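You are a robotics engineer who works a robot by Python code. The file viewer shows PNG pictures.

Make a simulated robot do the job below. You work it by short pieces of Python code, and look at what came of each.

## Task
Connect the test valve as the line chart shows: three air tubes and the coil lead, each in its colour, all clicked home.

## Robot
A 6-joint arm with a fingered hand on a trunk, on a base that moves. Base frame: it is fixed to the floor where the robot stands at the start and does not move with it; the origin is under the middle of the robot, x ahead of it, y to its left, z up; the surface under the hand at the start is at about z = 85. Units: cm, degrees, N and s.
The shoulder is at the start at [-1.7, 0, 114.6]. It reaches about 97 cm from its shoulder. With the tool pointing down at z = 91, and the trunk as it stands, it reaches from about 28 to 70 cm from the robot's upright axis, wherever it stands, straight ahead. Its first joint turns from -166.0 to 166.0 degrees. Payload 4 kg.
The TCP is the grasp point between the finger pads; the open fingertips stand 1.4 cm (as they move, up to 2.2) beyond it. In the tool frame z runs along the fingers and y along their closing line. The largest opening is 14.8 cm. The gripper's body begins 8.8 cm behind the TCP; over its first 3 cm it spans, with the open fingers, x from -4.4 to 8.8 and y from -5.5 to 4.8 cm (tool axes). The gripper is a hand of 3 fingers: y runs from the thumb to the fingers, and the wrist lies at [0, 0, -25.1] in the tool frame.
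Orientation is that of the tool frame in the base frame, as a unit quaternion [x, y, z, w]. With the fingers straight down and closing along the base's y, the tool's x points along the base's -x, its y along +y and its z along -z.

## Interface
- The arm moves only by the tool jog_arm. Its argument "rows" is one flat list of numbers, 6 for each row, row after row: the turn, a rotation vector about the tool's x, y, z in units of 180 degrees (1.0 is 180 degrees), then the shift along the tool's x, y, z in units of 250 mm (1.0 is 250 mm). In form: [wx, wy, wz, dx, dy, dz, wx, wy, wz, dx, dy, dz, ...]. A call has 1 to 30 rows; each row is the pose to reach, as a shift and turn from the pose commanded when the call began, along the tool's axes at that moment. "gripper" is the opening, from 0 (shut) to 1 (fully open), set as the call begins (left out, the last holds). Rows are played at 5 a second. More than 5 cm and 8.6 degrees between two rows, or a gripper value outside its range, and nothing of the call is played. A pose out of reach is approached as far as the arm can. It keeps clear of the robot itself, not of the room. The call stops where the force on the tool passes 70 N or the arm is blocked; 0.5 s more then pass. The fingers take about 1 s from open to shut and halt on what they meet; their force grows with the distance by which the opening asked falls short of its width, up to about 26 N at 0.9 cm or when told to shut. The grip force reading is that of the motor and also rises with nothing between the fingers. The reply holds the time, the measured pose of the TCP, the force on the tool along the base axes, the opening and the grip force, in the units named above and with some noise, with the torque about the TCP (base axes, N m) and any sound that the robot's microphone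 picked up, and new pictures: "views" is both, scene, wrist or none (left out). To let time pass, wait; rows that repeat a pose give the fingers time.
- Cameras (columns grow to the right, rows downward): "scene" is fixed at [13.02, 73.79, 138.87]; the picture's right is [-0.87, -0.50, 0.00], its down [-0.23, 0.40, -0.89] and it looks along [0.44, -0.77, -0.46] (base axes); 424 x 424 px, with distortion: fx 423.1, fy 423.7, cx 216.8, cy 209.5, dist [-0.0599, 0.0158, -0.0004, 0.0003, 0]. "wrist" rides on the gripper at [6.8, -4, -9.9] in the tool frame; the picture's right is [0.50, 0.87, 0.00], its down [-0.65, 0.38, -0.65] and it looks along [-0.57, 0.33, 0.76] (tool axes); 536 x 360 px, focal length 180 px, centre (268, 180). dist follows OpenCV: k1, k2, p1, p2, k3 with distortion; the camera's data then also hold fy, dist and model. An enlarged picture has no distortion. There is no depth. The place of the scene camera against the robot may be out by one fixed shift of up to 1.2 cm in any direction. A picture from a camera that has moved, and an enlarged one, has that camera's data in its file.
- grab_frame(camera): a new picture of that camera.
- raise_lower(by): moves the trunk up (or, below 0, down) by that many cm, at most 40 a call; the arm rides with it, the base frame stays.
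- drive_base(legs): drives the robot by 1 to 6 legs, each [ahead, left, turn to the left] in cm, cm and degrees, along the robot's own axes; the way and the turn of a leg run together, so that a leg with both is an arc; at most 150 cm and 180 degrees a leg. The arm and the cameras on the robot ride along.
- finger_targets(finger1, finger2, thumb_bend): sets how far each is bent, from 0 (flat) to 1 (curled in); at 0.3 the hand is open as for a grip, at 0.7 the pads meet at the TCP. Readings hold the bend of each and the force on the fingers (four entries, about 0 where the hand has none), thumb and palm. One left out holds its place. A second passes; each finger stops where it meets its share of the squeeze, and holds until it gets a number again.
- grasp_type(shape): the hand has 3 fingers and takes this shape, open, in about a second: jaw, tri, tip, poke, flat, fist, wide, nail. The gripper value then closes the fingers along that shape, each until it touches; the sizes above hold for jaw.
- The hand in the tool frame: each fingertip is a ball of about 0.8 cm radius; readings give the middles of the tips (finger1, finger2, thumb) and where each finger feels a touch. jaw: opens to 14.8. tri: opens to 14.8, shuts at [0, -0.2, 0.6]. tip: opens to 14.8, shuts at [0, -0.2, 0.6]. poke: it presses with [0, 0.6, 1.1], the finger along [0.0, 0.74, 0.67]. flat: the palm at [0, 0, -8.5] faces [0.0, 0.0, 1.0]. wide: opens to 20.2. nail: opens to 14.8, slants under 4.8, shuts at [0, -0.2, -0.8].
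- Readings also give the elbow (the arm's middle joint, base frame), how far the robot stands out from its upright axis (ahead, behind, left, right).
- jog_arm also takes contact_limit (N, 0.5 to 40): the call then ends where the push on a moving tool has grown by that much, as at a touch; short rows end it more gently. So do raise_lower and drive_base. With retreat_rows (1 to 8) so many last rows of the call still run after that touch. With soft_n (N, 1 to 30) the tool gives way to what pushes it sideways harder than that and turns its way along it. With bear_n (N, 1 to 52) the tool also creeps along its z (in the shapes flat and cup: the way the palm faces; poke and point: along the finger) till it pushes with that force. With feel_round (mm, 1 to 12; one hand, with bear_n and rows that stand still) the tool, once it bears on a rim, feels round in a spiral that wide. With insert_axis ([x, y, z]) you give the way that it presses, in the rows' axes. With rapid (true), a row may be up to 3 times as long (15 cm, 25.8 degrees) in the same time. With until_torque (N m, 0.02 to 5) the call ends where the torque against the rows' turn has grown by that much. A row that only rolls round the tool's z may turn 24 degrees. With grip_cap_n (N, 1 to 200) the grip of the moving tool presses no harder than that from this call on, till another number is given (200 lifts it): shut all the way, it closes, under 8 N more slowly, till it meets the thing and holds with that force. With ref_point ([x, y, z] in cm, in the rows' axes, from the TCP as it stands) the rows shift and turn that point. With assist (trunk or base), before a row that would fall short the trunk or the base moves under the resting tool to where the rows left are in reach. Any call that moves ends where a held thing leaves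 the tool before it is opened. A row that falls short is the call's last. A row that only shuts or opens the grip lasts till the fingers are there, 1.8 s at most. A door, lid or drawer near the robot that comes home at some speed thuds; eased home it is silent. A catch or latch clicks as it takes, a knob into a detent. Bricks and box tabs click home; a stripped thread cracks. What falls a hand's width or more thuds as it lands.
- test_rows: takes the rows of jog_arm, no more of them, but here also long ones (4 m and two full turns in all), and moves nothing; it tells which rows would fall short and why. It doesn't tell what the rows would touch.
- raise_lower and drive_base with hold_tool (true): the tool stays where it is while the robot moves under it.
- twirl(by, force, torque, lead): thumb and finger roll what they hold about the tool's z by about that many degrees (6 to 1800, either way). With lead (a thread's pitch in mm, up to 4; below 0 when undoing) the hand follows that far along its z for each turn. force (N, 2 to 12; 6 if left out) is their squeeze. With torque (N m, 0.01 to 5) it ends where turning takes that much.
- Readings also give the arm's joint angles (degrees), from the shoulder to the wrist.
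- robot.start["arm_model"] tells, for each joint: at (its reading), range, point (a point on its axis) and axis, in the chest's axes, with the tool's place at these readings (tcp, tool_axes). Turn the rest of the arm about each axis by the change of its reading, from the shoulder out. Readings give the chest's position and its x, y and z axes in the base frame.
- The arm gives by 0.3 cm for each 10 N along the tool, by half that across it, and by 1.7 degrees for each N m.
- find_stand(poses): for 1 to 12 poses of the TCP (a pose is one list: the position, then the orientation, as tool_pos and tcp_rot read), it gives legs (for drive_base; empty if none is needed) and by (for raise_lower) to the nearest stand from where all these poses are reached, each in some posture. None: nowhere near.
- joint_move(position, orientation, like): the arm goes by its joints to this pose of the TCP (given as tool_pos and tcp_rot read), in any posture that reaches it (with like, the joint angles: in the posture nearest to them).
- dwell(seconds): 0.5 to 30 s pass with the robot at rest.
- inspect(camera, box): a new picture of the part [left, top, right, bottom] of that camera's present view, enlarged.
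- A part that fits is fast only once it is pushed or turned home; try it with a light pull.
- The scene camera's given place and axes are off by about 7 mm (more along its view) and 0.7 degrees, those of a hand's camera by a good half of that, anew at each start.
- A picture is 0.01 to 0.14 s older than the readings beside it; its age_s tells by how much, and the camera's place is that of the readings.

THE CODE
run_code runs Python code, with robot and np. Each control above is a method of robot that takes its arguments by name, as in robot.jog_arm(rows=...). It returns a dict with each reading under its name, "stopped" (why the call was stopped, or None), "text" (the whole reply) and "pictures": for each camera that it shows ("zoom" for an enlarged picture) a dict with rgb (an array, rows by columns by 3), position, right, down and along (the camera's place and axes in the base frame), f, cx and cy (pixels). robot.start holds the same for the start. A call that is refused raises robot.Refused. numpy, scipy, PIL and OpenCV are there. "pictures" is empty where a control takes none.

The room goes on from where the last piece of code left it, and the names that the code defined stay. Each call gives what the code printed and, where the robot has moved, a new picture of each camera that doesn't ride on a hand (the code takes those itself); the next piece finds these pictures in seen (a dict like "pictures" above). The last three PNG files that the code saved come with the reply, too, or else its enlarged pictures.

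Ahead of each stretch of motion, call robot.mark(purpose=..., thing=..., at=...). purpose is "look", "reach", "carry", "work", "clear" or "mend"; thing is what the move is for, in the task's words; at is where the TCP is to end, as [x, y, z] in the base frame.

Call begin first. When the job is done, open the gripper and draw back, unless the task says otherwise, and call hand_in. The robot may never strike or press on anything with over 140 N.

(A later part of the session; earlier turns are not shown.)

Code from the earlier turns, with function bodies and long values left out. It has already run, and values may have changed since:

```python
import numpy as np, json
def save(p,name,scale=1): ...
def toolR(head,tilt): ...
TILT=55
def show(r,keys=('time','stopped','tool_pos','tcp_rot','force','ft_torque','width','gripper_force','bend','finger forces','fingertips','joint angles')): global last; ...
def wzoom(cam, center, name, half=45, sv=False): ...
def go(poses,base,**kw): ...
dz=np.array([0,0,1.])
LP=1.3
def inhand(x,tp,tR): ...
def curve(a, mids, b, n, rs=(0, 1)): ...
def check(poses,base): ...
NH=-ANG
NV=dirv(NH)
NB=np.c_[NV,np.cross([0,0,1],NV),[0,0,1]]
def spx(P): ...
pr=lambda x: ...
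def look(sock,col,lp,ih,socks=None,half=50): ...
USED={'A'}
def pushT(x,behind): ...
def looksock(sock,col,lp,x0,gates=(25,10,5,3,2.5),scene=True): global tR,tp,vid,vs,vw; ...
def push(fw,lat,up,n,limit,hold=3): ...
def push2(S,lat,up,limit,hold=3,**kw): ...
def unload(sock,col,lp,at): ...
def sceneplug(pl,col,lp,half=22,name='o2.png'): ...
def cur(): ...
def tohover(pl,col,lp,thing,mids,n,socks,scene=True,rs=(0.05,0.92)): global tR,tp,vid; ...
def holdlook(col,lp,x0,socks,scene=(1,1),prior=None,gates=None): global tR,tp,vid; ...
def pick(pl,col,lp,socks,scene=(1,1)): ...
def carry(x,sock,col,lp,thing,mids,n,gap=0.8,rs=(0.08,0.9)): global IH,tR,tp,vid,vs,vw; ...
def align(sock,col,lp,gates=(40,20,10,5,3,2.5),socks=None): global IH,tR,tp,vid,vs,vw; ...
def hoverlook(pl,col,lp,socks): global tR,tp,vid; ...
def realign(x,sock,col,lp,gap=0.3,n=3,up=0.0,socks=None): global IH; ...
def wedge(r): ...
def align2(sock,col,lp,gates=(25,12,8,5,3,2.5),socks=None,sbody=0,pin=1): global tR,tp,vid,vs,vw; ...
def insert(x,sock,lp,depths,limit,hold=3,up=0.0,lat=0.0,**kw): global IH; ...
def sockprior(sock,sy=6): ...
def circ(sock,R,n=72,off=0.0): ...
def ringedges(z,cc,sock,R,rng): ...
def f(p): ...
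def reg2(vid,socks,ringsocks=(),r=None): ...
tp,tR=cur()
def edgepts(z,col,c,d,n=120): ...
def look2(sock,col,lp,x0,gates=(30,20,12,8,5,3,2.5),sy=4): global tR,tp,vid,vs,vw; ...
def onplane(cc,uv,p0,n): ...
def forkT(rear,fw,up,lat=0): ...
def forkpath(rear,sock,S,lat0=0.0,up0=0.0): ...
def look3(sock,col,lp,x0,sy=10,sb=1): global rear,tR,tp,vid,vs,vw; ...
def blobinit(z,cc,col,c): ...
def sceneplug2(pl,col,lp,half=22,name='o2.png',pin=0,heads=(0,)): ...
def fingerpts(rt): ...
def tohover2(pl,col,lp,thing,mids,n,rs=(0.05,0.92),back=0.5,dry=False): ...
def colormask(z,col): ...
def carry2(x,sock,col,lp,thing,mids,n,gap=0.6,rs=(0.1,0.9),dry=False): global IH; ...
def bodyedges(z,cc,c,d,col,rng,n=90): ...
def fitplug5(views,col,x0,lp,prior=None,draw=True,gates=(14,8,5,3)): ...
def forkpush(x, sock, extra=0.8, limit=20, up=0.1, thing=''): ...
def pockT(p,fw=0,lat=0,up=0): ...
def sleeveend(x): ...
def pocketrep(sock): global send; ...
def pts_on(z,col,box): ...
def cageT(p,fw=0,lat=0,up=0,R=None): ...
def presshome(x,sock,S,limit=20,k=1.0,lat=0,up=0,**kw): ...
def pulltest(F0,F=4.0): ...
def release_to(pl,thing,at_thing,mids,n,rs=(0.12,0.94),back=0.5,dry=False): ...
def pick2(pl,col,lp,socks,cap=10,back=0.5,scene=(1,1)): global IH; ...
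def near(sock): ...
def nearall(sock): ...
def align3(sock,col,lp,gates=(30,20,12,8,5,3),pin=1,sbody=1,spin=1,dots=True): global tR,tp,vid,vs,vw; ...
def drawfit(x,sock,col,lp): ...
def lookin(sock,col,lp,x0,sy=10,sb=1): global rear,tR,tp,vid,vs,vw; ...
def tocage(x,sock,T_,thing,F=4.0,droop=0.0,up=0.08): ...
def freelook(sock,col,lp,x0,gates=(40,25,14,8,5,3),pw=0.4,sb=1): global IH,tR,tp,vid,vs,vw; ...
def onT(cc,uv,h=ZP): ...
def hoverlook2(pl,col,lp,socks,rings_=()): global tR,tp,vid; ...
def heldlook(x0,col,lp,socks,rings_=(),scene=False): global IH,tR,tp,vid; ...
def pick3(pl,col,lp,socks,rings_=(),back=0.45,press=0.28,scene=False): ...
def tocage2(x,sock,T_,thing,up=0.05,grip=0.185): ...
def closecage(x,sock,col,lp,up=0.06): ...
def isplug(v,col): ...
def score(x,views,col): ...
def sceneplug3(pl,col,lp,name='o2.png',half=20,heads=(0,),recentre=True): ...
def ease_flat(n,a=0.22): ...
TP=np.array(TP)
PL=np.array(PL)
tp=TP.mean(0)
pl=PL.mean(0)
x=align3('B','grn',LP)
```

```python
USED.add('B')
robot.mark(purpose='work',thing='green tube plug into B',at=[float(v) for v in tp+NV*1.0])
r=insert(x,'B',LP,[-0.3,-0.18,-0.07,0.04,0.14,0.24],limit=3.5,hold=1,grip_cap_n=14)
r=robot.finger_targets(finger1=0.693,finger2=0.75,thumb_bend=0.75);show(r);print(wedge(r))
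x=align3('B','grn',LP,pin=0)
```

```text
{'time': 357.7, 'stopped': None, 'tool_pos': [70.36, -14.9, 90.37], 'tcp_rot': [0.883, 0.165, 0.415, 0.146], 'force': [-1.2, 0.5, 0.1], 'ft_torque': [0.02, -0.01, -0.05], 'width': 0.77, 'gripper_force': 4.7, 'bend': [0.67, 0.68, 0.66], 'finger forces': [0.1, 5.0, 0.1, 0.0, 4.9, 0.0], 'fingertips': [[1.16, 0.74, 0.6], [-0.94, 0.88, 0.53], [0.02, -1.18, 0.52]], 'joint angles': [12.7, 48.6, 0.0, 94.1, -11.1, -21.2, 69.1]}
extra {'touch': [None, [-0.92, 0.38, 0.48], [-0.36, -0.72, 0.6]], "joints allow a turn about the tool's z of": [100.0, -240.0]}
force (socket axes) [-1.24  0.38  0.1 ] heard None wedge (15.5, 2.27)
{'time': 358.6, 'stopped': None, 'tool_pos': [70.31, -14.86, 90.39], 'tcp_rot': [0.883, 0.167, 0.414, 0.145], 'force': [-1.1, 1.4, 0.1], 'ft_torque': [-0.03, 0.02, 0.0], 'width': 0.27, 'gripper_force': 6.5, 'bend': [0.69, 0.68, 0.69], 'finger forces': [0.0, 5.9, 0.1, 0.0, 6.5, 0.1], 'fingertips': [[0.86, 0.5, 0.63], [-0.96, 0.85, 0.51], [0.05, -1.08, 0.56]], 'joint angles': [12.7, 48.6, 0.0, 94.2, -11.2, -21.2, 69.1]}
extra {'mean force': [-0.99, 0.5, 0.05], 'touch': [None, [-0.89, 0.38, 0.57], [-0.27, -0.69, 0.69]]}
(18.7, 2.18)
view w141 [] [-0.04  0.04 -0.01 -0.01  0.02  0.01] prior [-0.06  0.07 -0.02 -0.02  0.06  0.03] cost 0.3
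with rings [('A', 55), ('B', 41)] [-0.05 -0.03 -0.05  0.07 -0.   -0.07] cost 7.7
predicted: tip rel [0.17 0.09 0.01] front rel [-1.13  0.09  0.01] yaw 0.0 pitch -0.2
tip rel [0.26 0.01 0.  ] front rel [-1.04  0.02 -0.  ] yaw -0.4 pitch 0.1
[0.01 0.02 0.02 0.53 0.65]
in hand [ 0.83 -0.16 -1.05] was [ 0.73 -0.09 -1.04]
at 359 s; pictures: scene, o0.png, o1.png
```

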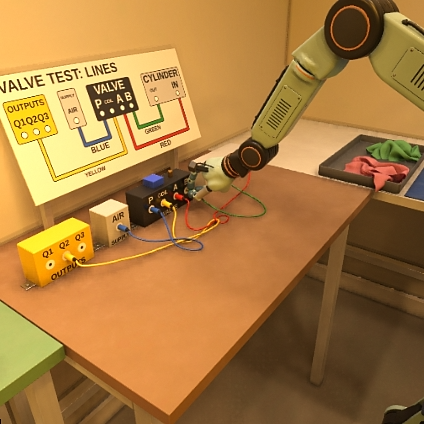

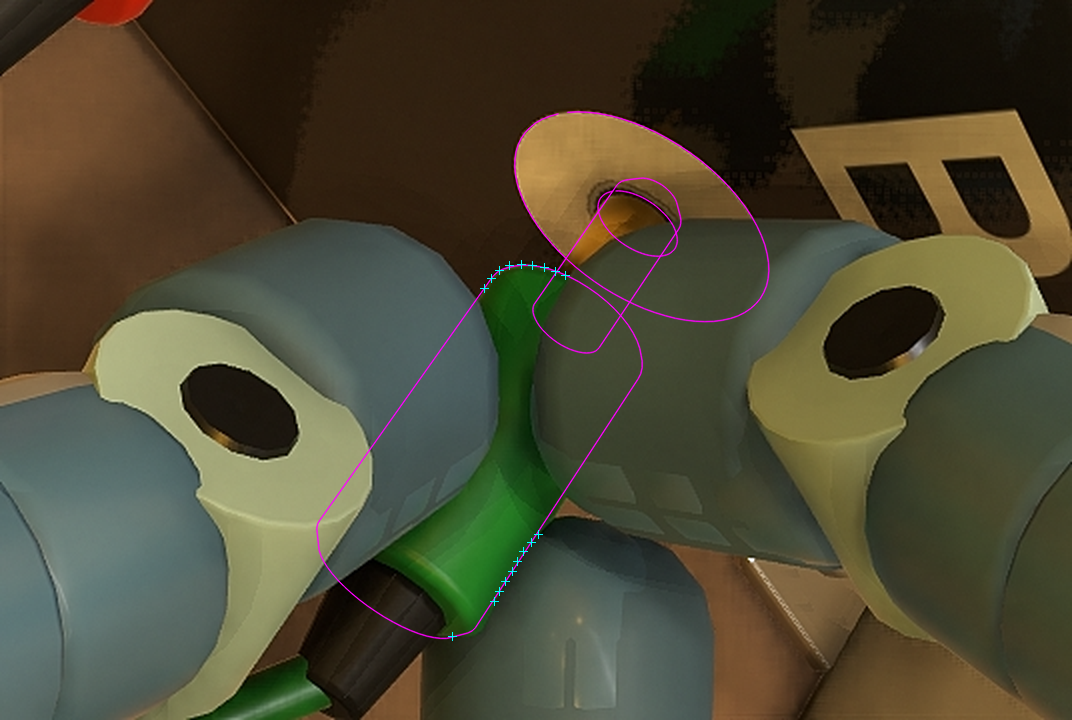

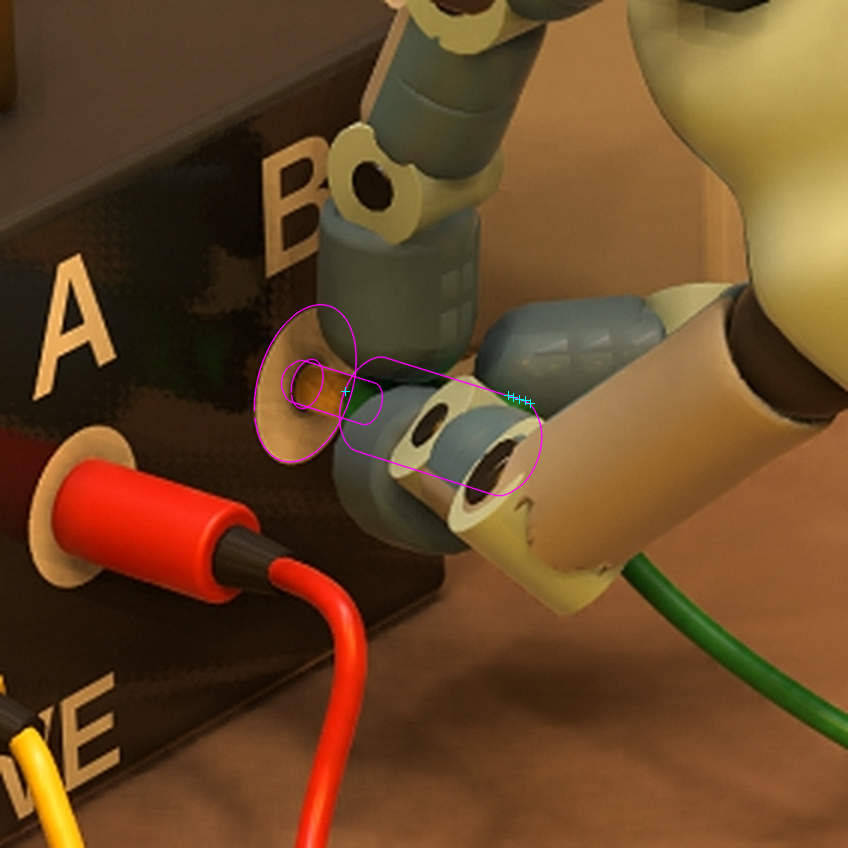

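```python
IH=inhand(x,tp,tR)
r=push2([0.07,0.15,0.23,0.31,0.39,0.47],0.03,0.0,limit=6,hold=2);print(wedge(r))
x=lookin('B','grn',LP,IH)
```

```text
{'time': 360.4, 'stopped': None, 'tool_pos': [70.77, -14.99, 90.15], 'tcp_rot': [0.883, 0.167, 0.414, 0.145], 'force': [-3.4, 0.2, 0.4], 'ft_torque': [0.02, 0.02, 0.0], 'width': 0.27, 'gripper_force': 6.3, 'bend': [0.69, 0.68, 0.69], 'finger forces': [0.0, 6.0, 0.0, 0.1, 6.8, 0.1], 'fingertips': [[0.86, 0.5, 0.63], [-0.96, 0.85, 0.51], [0.05, -1.08, 0.56]], 'joint angles': [12.7, 48.9, 0.0, 93.1, -11.5, -20.5, 69.5]}
extra {'mean force': [-3.47, 1.19, 0.31], 'touch': [None, [-0.95, 0.43, 0.66], [-0.32, -0.74, 0.71]], "joints allow a turn about the tool's z of": [100.0, -240.0]}
force (socket axes) [-3.57  0.83  0.31]
[]
(28.7, 2.18)
view w142 [] [ 0.03  0.07 -0.18 -0.05  0.03  0.03] prior [ 0.05  0.11 -0.29 -0.13  0.07  0.07] cost 2.3
with rings [('A', 55), ('B', 34)] [-0.01  0.08 -0.06 -0.01  0.02 -0.02] cost 8.5
tip rel [ 0.6   0.   -0.01] front rel [-0.7  0.  -0. ] yaw 0.0 pitch -0.1
edges 21 sd [0.01 0.01 0.02 0.53 0.65] cage rel [0.31 0.16 0.75] tips rel centre [array([0.4 , 0.12, 1.52]), array([-0.62, -1.04,  0.48]), array([-0.53,  1.13,  0.38])]
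at 360 s; pictures: scene, o0.png, o1.png
```

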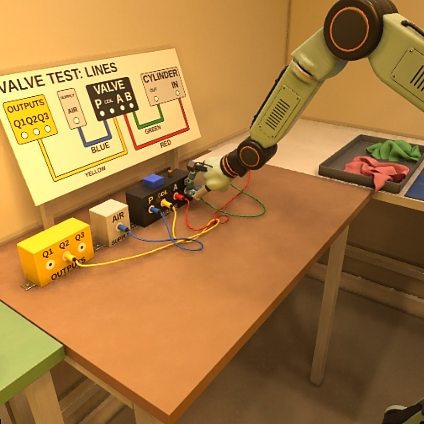

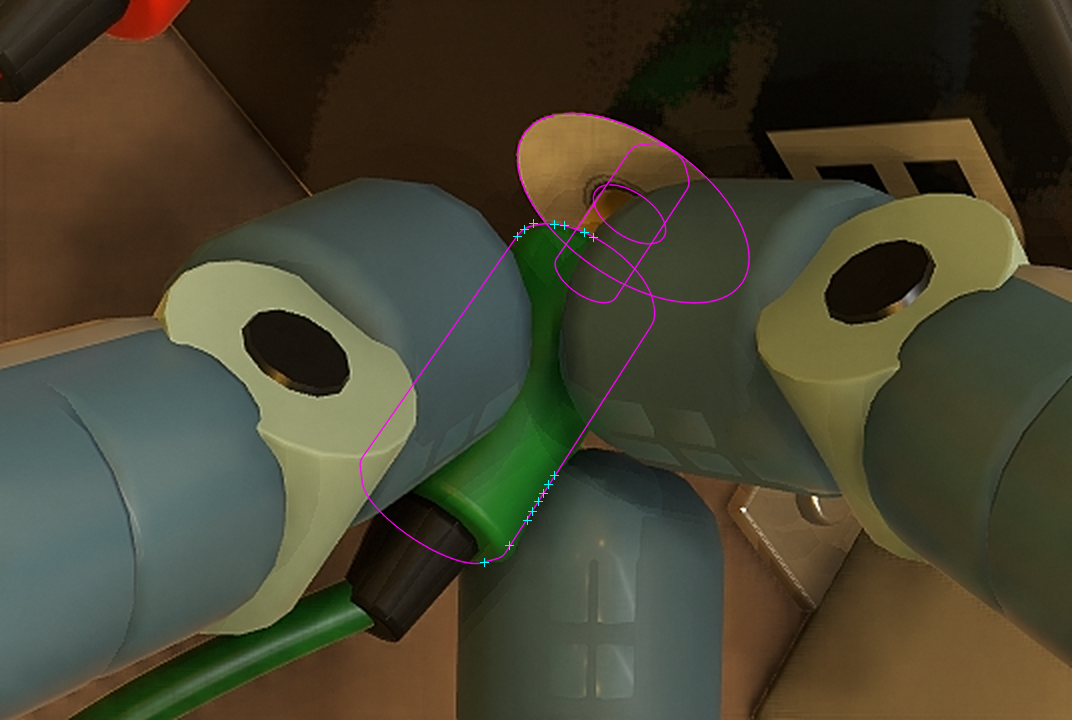

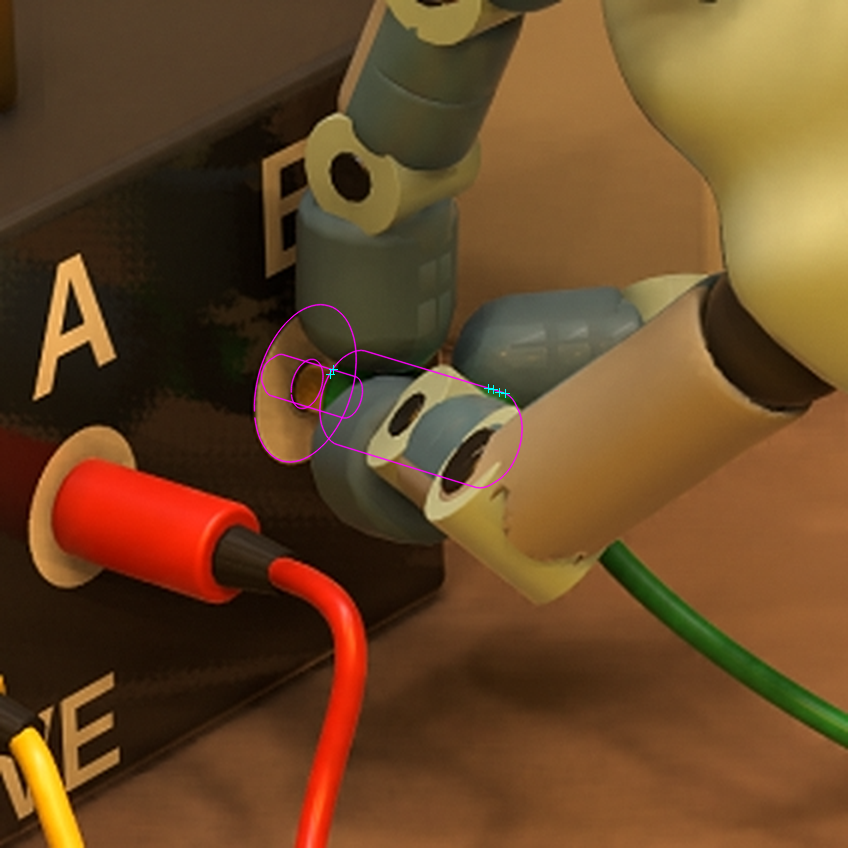

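```python
robot.mark(purpose='reach',thing='green tube plug in B, firm grip for pressing home',at=[float(v) for v in tp-NV*0.17])
r=go([(tp-NV*0.17,tR)],(tp,tR))
r=robot.finger_targets(finger2=0.615,thumb_bend=0.632);show(r)
x=lookin('B','grn',LP,x)
```

```text
{'time': 360.8, 'stopped': None, 'tool_pos': [70.75, -14.95, 90.18], 'tcp_rot': [0.883, 0.166, 0.414, 0.145], 'force': [-1.0, 0.5, -0.5], 'ft_torque': [0.03, 0.0, 0.05], 'width': 0.27, 'gripper_force': 6.1, 'bend': [0.69, 0.68, 0.69], 'finger forces': [0.1, 5.7, 0.1, 0.1, 6.5, 0.0], 'fingertips': [[0.86, 0.5, 0.63], [-0.96, 0.85, 0.51], [0.05, -1.08, 0.56]], 'joint angles': [12.7, 48.8, 0.0, 93.3, -11.4, -20.7, 69.3]}
extra {'touch': [None, [-0.89, 0.44, 0.57], [-0.33, -0.64, 0.67]], "joints allow a turn about the tool's z of": [100.0, -240.0]}
{'time': 361.8, 'stopped': None, 'tool_pos': [70.77, -15.0, 90.15], 'tcp_rot': [0.883, 0.165, 0.416, 0.145], 'force': [0.1, 0.2, -0.3], 'ft_torque': [-0.05, 0.0, 0.0], 'width': 1.24, 'gripper_force': 0.1, 'bend': [0.69, 0.62, 0.63], 'finger forces': [0.0, 0.1, 0.0, 0.0, 0.0, 0.0], 'fingertips': [[0.86, 0.5, 0.63], [-1.96, 1.21, 0.47], [0.02, -2.18, 0.56]], 'joint angles': [12.7, 48.9, 0.0, 93.3, -11.3, -20.7, 69.3]}
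extra {'mean force': [-0.5, 0.37, 0.05]}
view w143 [] [ 0.03  0.07 -0.18  0.01 -0.04 -0.03] prior [ 0.05  0.11 -0.29  0.02 -0.1  -0.07] cost 2.2
with rings [('A', 55), ('B', 33)] [-0.02  0.08 -0.06  0.01 -0.04 -0.02] cost 7.7
tip rel [0.61 0.06 0.  ] front rel [-0.69  0.01 -0.07] yaw 2.1 pitch 3.0
edges 55 sd [0.01 0.01 0.01 0.49 0.65] cage rel [0.3  0.21 0.91] tips rel centre [array([0.38, 0.15, 1.65]), array([-1.12, -1.8 ,  0.1 ]), array([-0.85,  2.12,  0.06])]
at 362 s; pictures: scene, o0.png, o1.png
```

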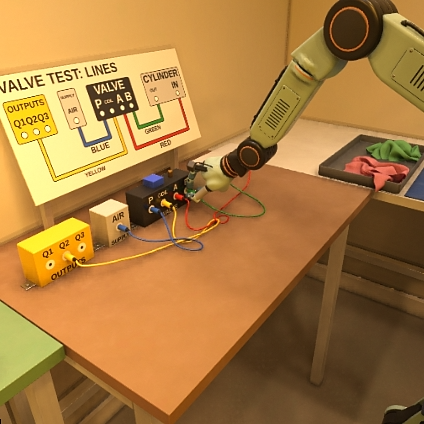

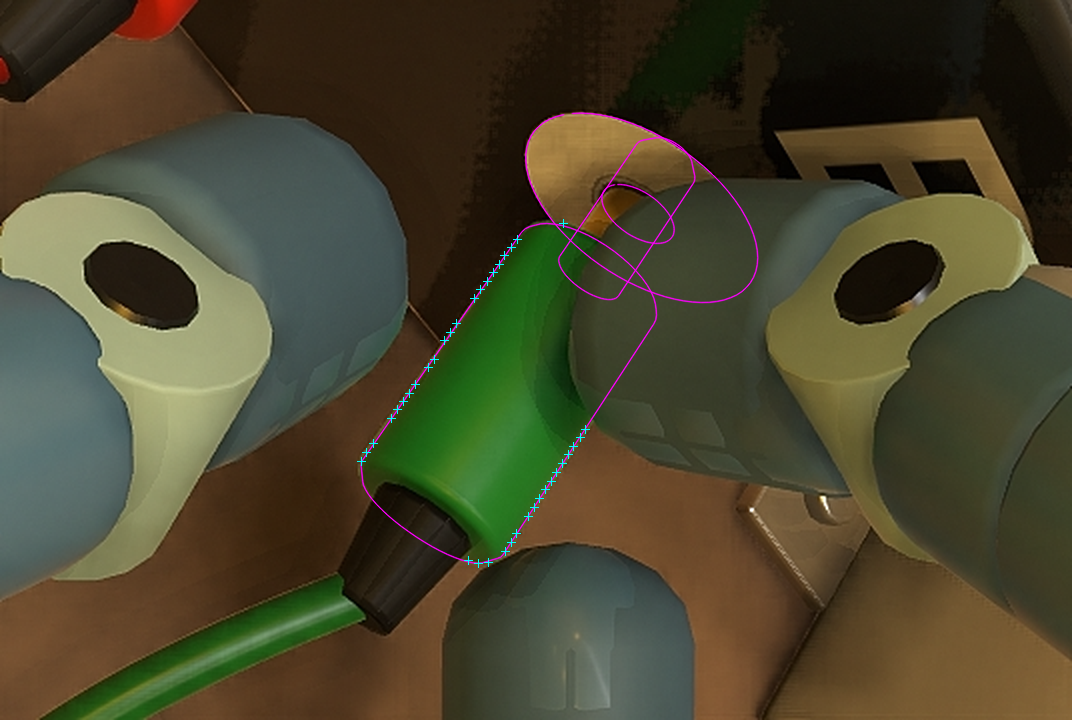

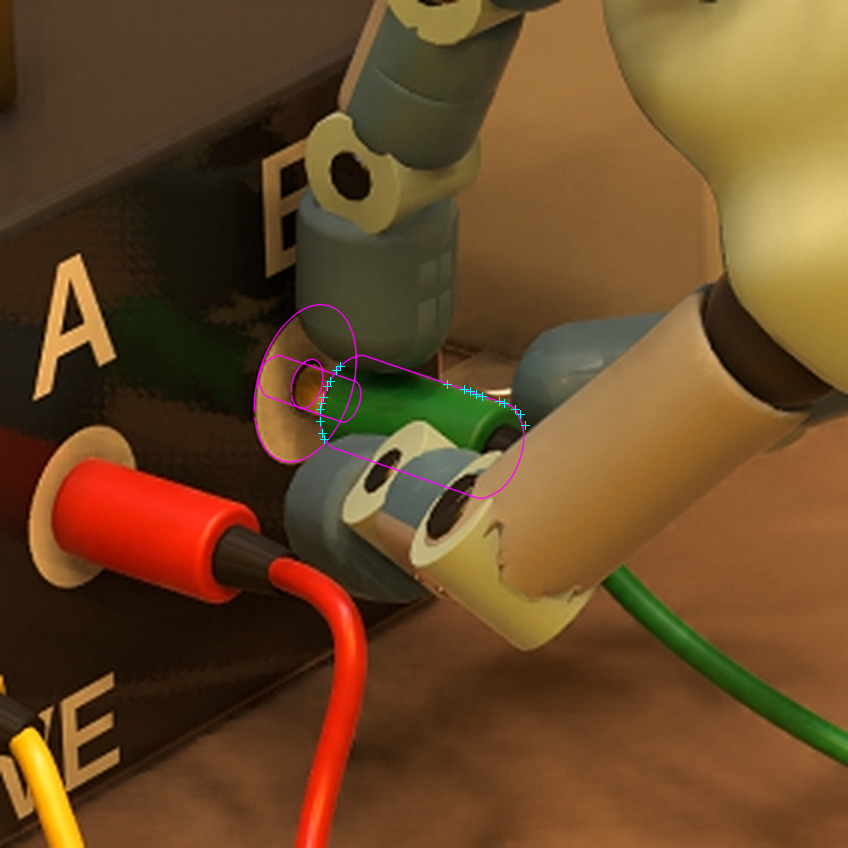

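```python
r=tocage2(x,'B',77,'green tube plug in B, firm grip for pressing home',grip=0.17)
x=lookin('B','grn',LP,x)
```

```text
cage from [0.3  0.21 0.91]
joints min [ 13.  49.   0.  94. -11. -61.  65.   0.] max [ 14.  59.   0.  99. -10. -22.  69.   0.] step [0. 3. 0. 2. 1. 9. 1. 0.]
every row is in reach
fingertips at the last pose, as now bent (base frame): [[71.1, -15.3, 90.0], [70.3, -17.3, 87.9], [70.8, -13.4, 88.0]]
{'time': 362.6, 'stopped': None, 'tool_pos': [70.45, -15.21, 90.62], 'tcp_rot': [0.87, 0.164, 0.438, 0.154], 'force': [-0.2, 0.3, -0.6], 'ft_torque': [0.0, 0.01, 0.02], 'width': 1.24, 'gripper_force': 0.1, 'bend': [0.69, 0.61, 0.63], 'finger forces': [0.0, 0.1, 0.0, 0.1, 0.0, 0.0], 'fingertips': [[0.86, 0.5, 0.63], [-2.15, 1.29, 0.63], [0.02, -2.18, 0.56]], 'joint angles': [12.9, 48.9, 0.0, 95.4, -9.6, -26.0, 67.5]}
extra {"joints allow a turn about the tool's z of": [100.0, -240.0]}
{'time': 364.0, 'stopped': None, 'tool_pos': [70.27, -15.3, 89.32], 'tcp_rot': [0.766, 0.165, 0.59, 0.193], 'force': [-0.1, 0.7, 0.8], 'ft_torque': [-0.01, 0.0, 0.03], 'width': 2.51, 'gripper_force': 0.1, 'bend': [0.63, 0.63, 0.63], 'finger forces': [0.0, 0.0, 0.0, 0.1, 0.0, 0.0], 'fingertips': [[1.83, 1.02, 0.6], [-1.85, 0.97, 0.57], [0.01, -2.01, 0.6]], 'joint angles': [14.3, 59.3, 0.0, 97.7, -9.7, -60.3, 64.2]}
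extra {"joints allow a turn about the tool's z of": [100.0, -230.0]}
view w144 [] [ 0.1  -0.1  -0.01  0.    0.03 -0.01] prior [ 0.16 -0.15 -0.01  0.    0.06 -0.02] cost 1.0
with rings [('A', 54), ('B', 39)] [ 0.08 -0.06 -0.1   0.08  0.03 -0.05] cost 10.3
tip rel [0.58 0.07 0.06] front rel [-0.72  0.03 -0.03] yaw 1.7 pitch 3.8
edges 79 sd [0.01 0.01 0.01 0.33 0.3 ] cage rel [-0.06 -0.03 -0.03] tips rel centre [array([-0.13, -0.01,  1.97]), array([-0.9 , -1.81, -1.15]), array([-0.83,  1.7 , -1.05])]
at 364 s; pictures: scene, o0.png, o1.png
```

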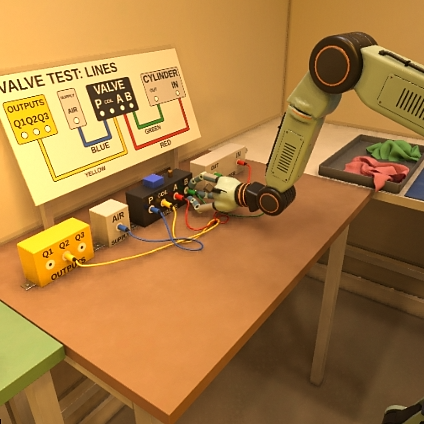

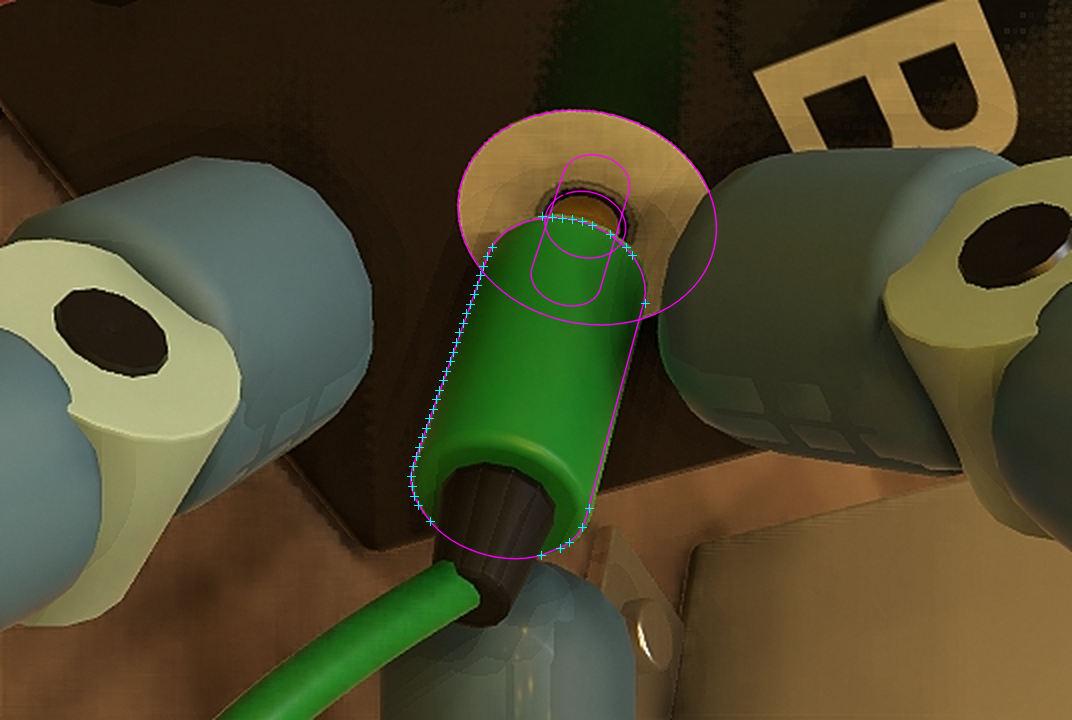

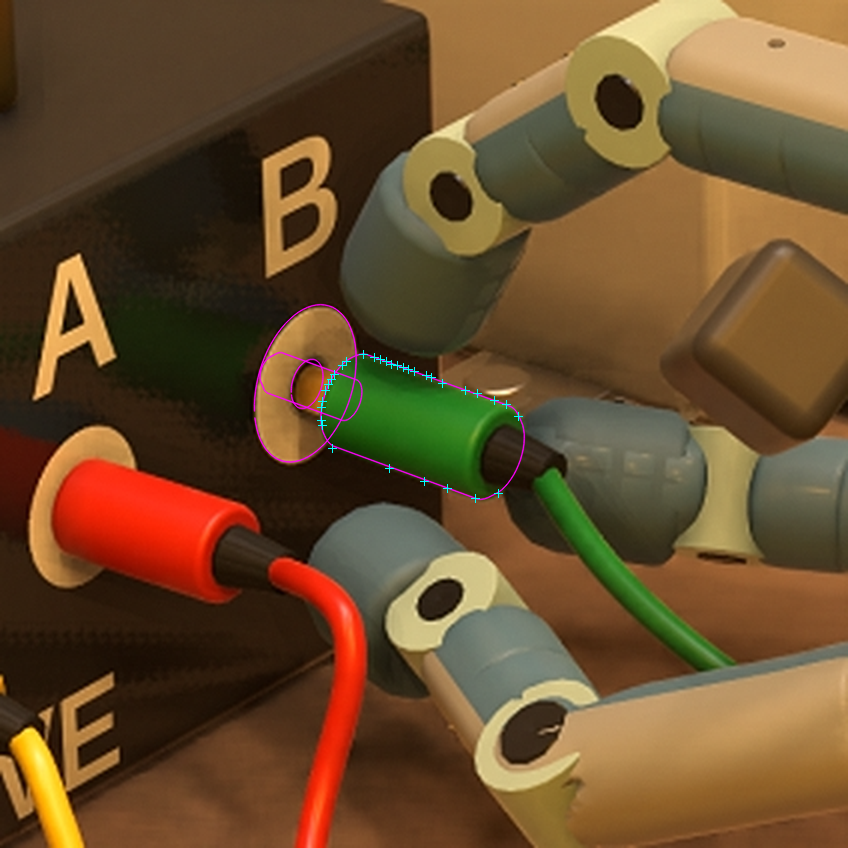

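```python
x=closecage(x,'B','grn',LP)
```

```text
{'time': 364.9, 'stopped': None, 'tool_pos': [70.28, -15.18, 89.32], 'tcp_rot': [0.766, 0.165, 0.59, 0.193], 'force': [-0.9, 0.3, 0.8], 'ft_torque': [-0.02, -0.05, 0.0], 'width': 0.66, 'gripper_force': 4.1, 'bend': [0.67, 0.66, 0.68], 'finger forces': [2.1, 1.1, 0.0, 0.1, 1.9, 0.0], 'fingertips': [[1.11, 0.71, 0.73], [-1.2, 0.72, 0.59], [-0.04, -1.26, 0.66]], 'joint angles': [14.3, 59.2, 0.0, 97.6, -9.7, -60.0, 64.3]}
extra {'touch': [[0.59, 0.42, 0.88], [-0.74, 0.36, 0.54], [-0.11, -0.65, 0.66]], "joints allow a turn about the tool's z of": [100.0, -230.0]}
force [-0.93  0.21  0.8 ]
view w145 [] [-0.01  0.03  0.05 -0.02  0.02 -0.01] prior [-0.02  0.05  0.09 -0.05  0.06 -0.02] cost 0.3
with rings [('A', 54), ('B', 35)] [-0.01  0.03  0.11  0.04  0.   -0.05] cost 7.6
tip rel [0.59 0.07 0.04] front rel [-0.7  -0.01 -0.03] yaw 3.6 pitch 3.3
edges 42 sd [0.02 0.02 0.01 0.47 0.45] cage rel [0.02 0.09 0.08] tips rel centre [array([-0.1 , -0.01,  1.3 ]), array([-0.69, -1.17, -0.61]), array([-0.62,  1.12, -0.62])]
at 365 s; pictures: scene, o0.png, o1.png
```

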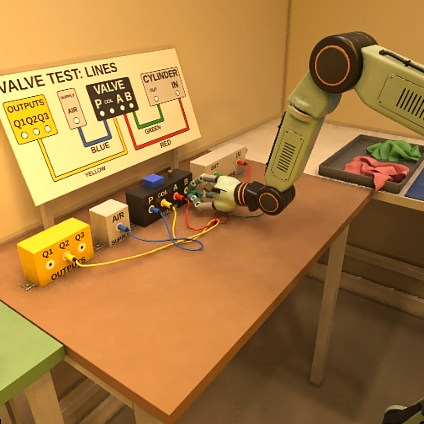

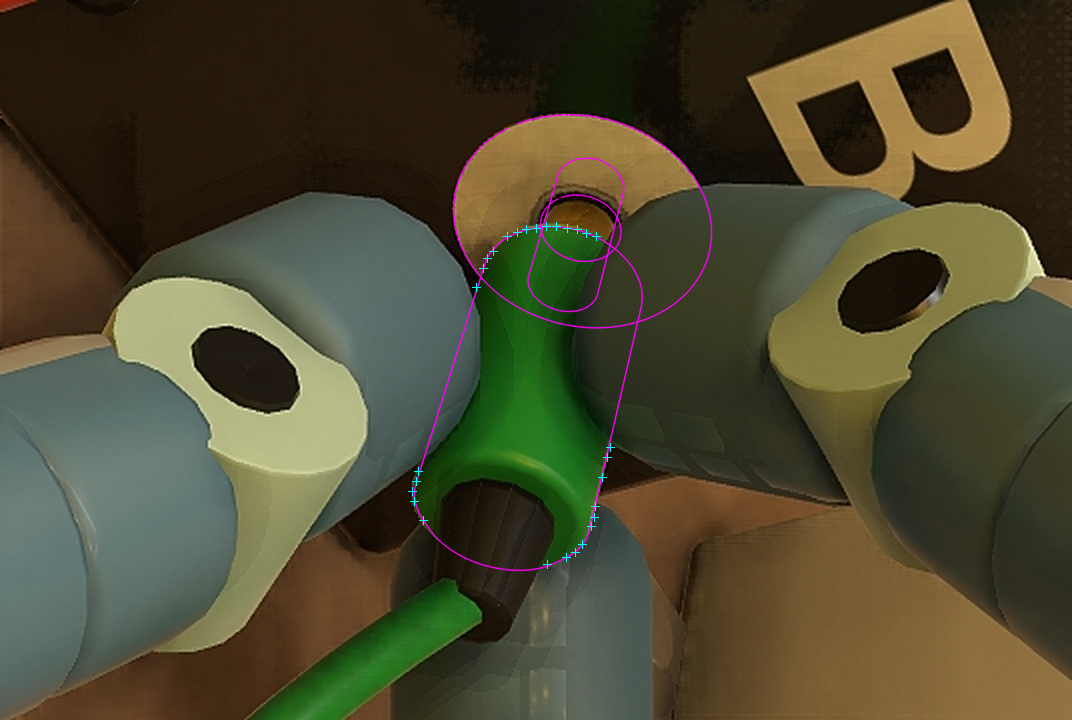

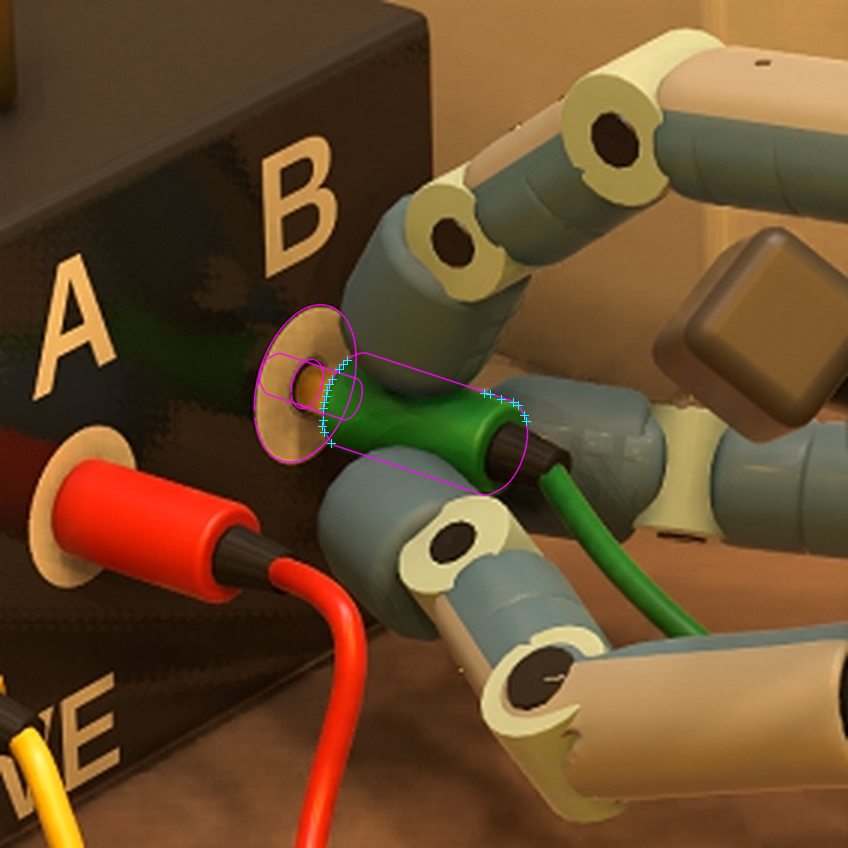

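```python
robot.mark(purpose='work',thing='green tube plug into B, press home',at=[float(v) for v in tp+NV*0.7])
r=presshome(x,'B',[0.0,0.04,0.13,0.29,0.49,0.7,0.9,1.08,1.23,1.35,1.44],limit=22,k=0.7,up=0.0,grip_cap_n=200)
F=-(NB.T@np.array(r.get('mean force',r['force'])))[0]
x=lookin('B','grn',LP,np.r_[x[:3]+NV*0.7+dz*0.08,NH,0])
```

```text
{'time': 367.6, 'stopped': None, 'tool_pos': [71.29, -15.06, 89.42], 'tcp_rot': [0.781, 0.151, 0.573, 0.199], 'force': [-10.4, 1.9, 2.1], 'ft_torque': [-0.02, -0.05, 0.02], 'width': 0.98, 'gripper_force': 26.6, 'bend': [0.69, 0.68, 0.68], 'finger forces': [26.7, 24.6, 0.1, 0.0, 26.6, 0.0], 'fingertips': [[0.94, 0.64, 0.46], [-1.03, 0.56, 0.48], [0.08, -1.01, 0.56]], 'joint angles': [12.9, 58.5, 0.0, 95.9, -5.7, -55.3, 63.2]}
extra {'mean force': [-9.89, 2.24, 2.33], 'touch': [[0.5, 0.39, 0.57], [-0.68, 0.38, 0.45], [-0.13, -0.62, 0.51]], "joints allow a turn about the tool's z of": [110.0, -230.0], 'heard': 'snap'}
force [-10.07   1.22   2.33] heard snap
view w146 [] [ 0.05  0.06 -0.04  0.04  0.05  0.02] prior [ 0.09  0.1  -0.07  0.09  0.11  0.06] cost 0.9
with rings [('A', 54), ('B', 16)] [ 0.05  0.05  0.03  0.05  0.03 -0.  ] cost 7.6
tip rel [1.35 0.06 0.04] front rel [0.05 0.02 0.03] yaw 1.8 pitch 0.6
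edges 38 sd [0.02 0.02 0.01 0.45 0.45] cage rel [0.23 0.17 0.08] tips rel centre [array([-0.16,  0.06,  1.2 ]), array([-0.64, -0.84, -0.48]), array([-0.44,  1.07, -0.34])]
at 368 s; pictures: scene, o0.png, o1.png
```

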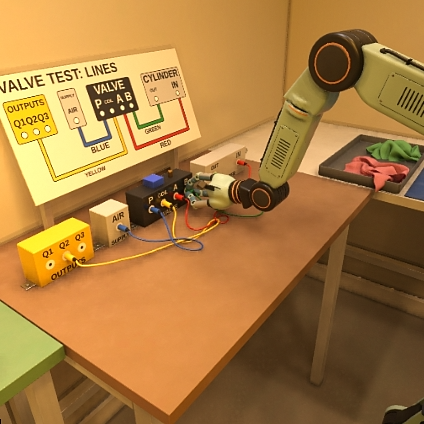

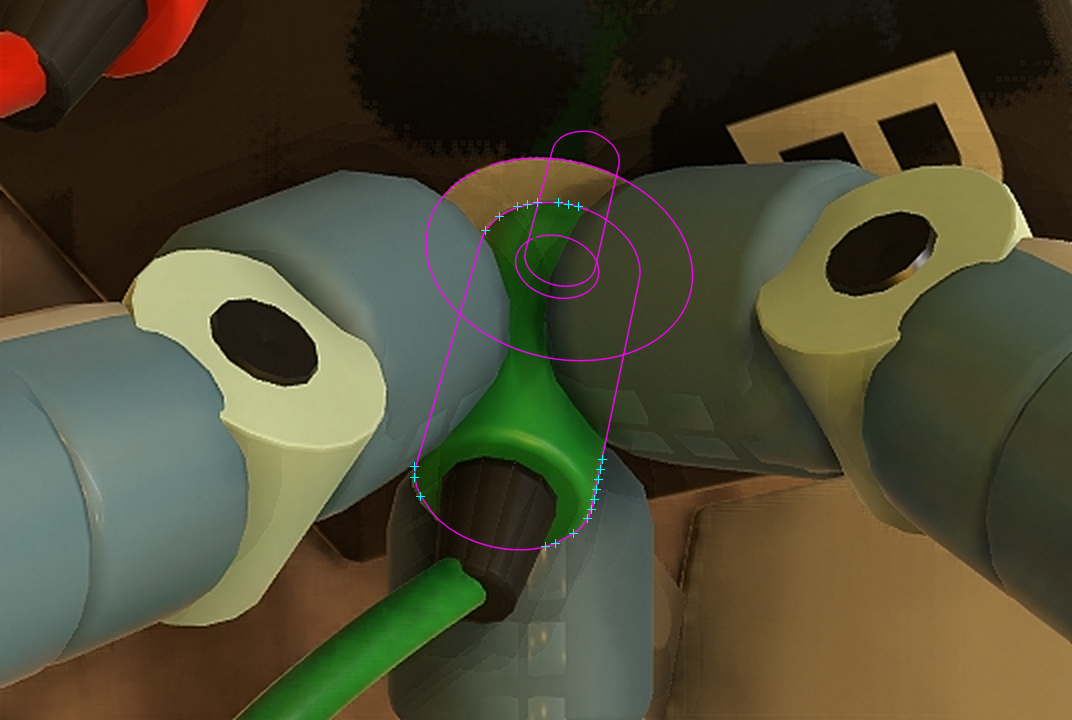

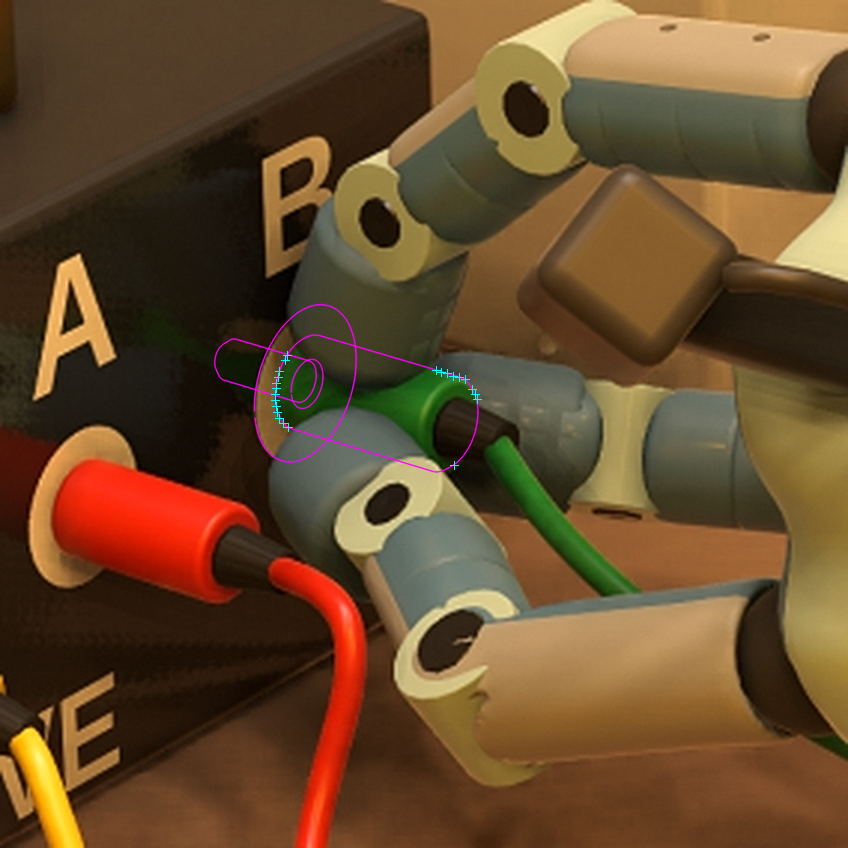

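```python
robot.mark(purpose='work',thing='green tube plug in B, light pull to check',at=[float(v) for v in tp-NV*0.2])
r=pulltest(F,4.5)
x=lookin('B','grn',LP,x)
# plan (no motion) the final withdrawal
a=cur()
first=[(a[0],a[1])]+[(a[0]+NB@np.array(s),a[1]) for s in ((-0.25,0,0.05),(-0.9,0,0.25),(-1.9,0,0.6))]
b=first[-1];Tend=(np.array([50.,-16.,106.]),toolR(NH,TILT))
back=curve(b,[b[0]+NB@np.array([-7,0,4.5])],Tend,12,rs=(0.1,0.95))
check(first+back,a);print(np.array([p[0] for p in back]).round(1).tolist())
```

```text
{'time': 369.2, 'stopped': None, 'tool_pos': [71.14, -15.16, 89.43], 'tcp_rot': [0.78, 0.15, 0.574, 0.2], 'force': [3.1, 0.0, 0.9], 'ft_torque': [0.02, -0.1, 0.03], 'width': 0.91, 'gripper_force': 25.9, 'bend': [0.69, 0.68, 0.68], 'finger forces': [23.7, 23.1, 0.0, 0.1, 22.6, 0.0], 'fingertips': [[0.87, 0.43, 0.46], [-0.97, 0.69, 0.54], [-0.04, -1.15, 0.55]], 'joint angles': [12.9, 58.4, 0.0, 96.5, -5.7, -56.0, 63.2]}
extra {'mean force': [2.72, -0.21, 1.91], 'touch': [[0.45, 0.38, 0.67], [-0.68, 0.36, 0.32], [-0.12, -0.69, 0.5]], "joints allow a turn about the tool's z of": [110.0, -230.0]}
force [2.73 0.07 1.91] heard None
view w147 [] [ 0.03  0.05 -0.09 -0.    0.03 -0.01] prior [ 0.05  0.09 -0.14 -0.    0.07 -0.03] cost 0.7
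with rings [('A', 54), ('B', 18)] [ 0.07  0.15 -0.06  0.    0.02  0.  ] cost 7.7
tip rel [1.34 0.06 0.04] front rel [0.04 0.02 0.03] yaw 1.5 pitch 0.3
edges 42 sd [0.02 0.02 0.01 0.46 0.44] cage rel [0.13 0.15 0.06] tips rel centre [array([-0.3 ,  0.2 ,  1.03]), array([-0.65, -0.93, -0.4 ]), array([-0.58,  1.12, -0.52])]
joints min [ 13.  12.   0.  97. -34. -60.  63.   0.] max [ 25.  58.   0. 135.  -6. -31.  81.   0.] step [2. 5. 0. 5. 6. 5. 5. 0.]
every row is in reach
fingertips at the last pose, as now bent (base frame): [[51.0, -16.0, 106.5], [49.9, -17.0, 105.2], [50.2, -15.0, 105.2]]
[[69.0, -14.9, 90.3], [67.7, -14.8, 91.2], [65.6, -14.7, 92.7], [63.5, -14.7, 94.3], [61.4, -14.8, 96.0], [59.3, -14.9, 97.7], [57.3, -15.1, 99.4], [55.3, -15.3, 101.2], [53.3, -15.5, 103.0], [51.4, -15.8, 104.7], [50.2, -16.0, 105.8], [50.0, -16.0, 106.0]]
at 369 s; pictures: scene, o0.png, o1.png
```

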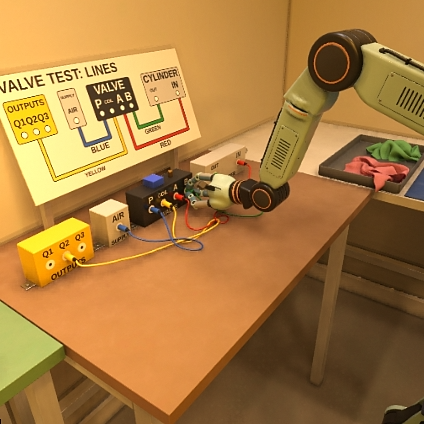

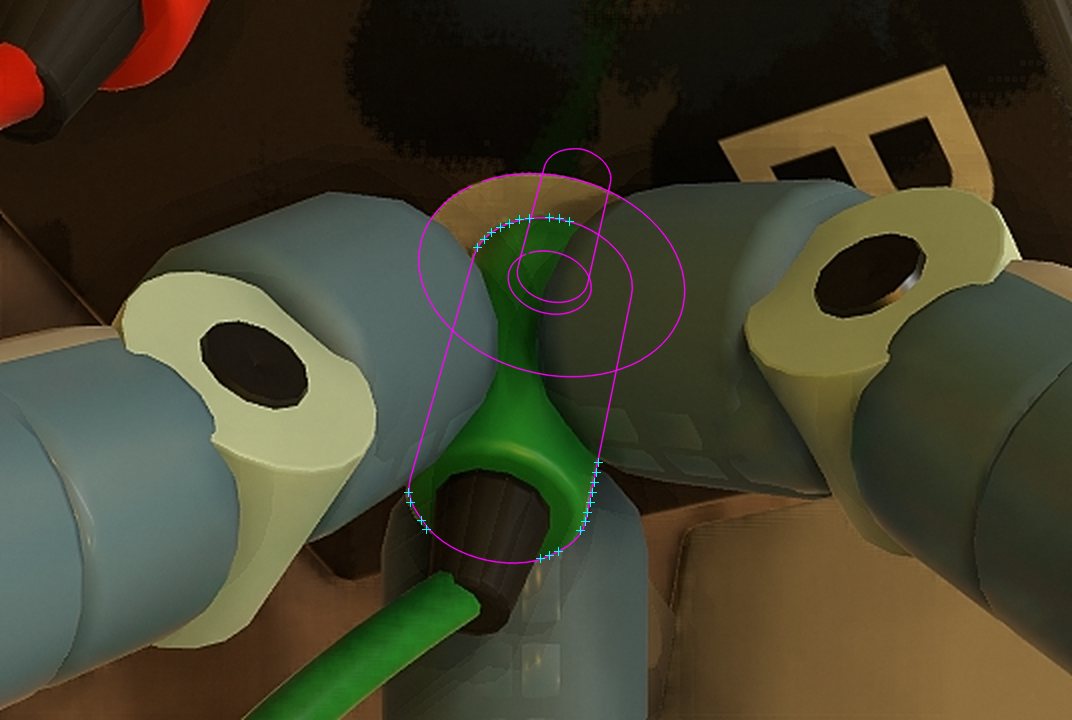

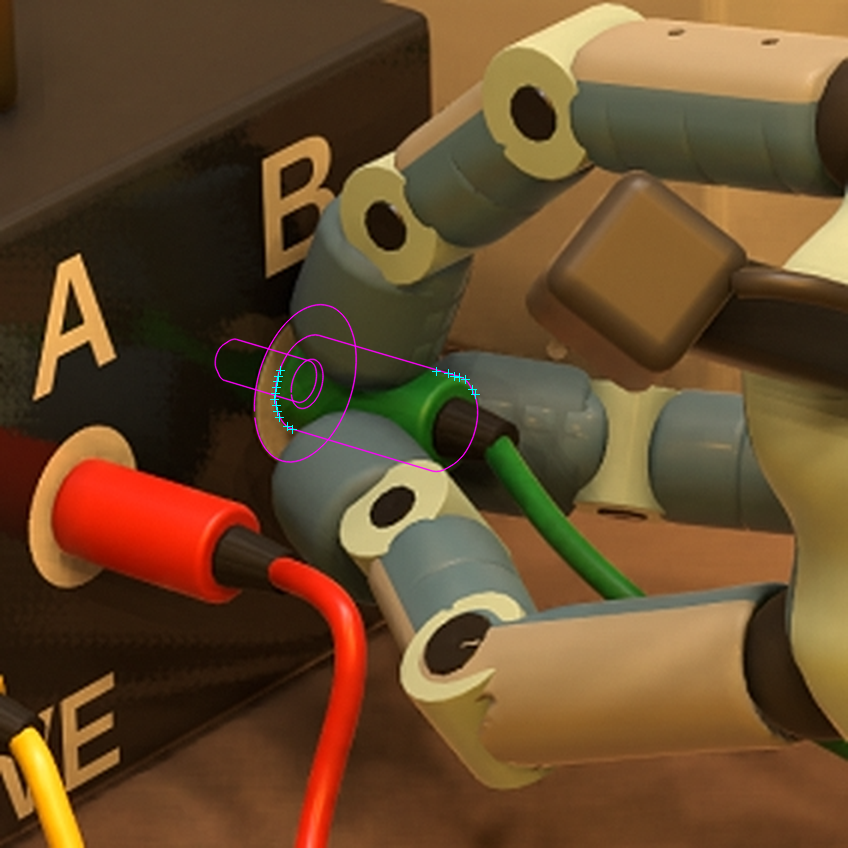

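```python
Tend=(np.array([47.,-20.,107.]),toolR(NH,TILT-8))
back=curve(b,[b[0]+NB@np.array([-7,0,4.5])],Tend,13,rs=(0.1,0.95))
check(first+back,a)
robot.mark(purpose='clear',thing='green tube plug in B',at=[float(v) for v in Tend[0]])
r=go(first+back[:3],a,gripper=0.135)
r=go(back[3:],back[2],gripper=0.8)
def zoomsave(px,half,name):
    z=wzoom('scene',px,'t',half=half);save(z,name,2)
zoomsave((95,235),55,'o0.png');zoomsave((168,205),36,'o1.png');zoomsave((228,175),36,'o2.png')
```

```text
joints min [ 13.   8.   0.  97. -67. -60.  63.   0.] max [ 32.  58.   0. 131.  -6. -23. 109.   0.] step [ 2.  5.  0.  5. 15.  5. 14.  0.]
every row is in reach
fingertips at the last pose, as now bent (base frame): [[48.0, -20.0, 107.4], [46.8, -20.9, 106.2], [47.0, -19.0, 106.2]]
{'time': 371.7, 'stopped': None, 'tool_pos': [65.38, -14.96, 92.51], 'tcp_rot': [0.79, 0.154, 0.559, 0.197], 'force': [0.0, -0.4, -0.2], 'ft_torque': [0.03, 0.01, 0.0], 'width': 1.94, 'gripper_force': 0.1, 'bend': [0.65, 0.65, 0.65], 'finger forces': [0.1, 0.0, 0.0, 0.0, 0.0, 0.1], 'fingertips': [[1.49, 1.0, 0.58], [-1.55, 0.85, 0.63], [-0.06, -1.61, 0.57]], 'joint angles': [14.3, 49.7, 0.0, 110.5, -7.0, -59.3, 63.0]}
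extra {"joints allow a turn about the tool's z of": [110.0, -230.0]}
{'time': 374.0, 'stopped': None, 'tool_pos': [46.79, -20.01, 106.98], 'tcp_rot': [0.898, 0.19, 0.377, 0.125], 'force': [-0.1, 0.1, 0.1], 'ft_torque': [0.02, -0.05, 0.0], 'width': 11.49, 'gripper_force': 0.0, 'bend': [0.38, 0.38, 0.39], 'finger forces': [0.1, 0.1, 0.1, 0.0, 0.0, 0.1], 'fingertips': [[5.73, 3.22, 0.58], [-5.75, 3.25, 0.61], [-0.01, -6.67, 0.57]], 'joint angles': [31.6, 8.0, 0.0, 131.3, -66.7, -22.3, 109.2]}
extra {"joints allow a turn about the tool's z of": [60.0, -280.0]}
at 374 s; pictures: scene, o0.png, o1.png, o2.png
```

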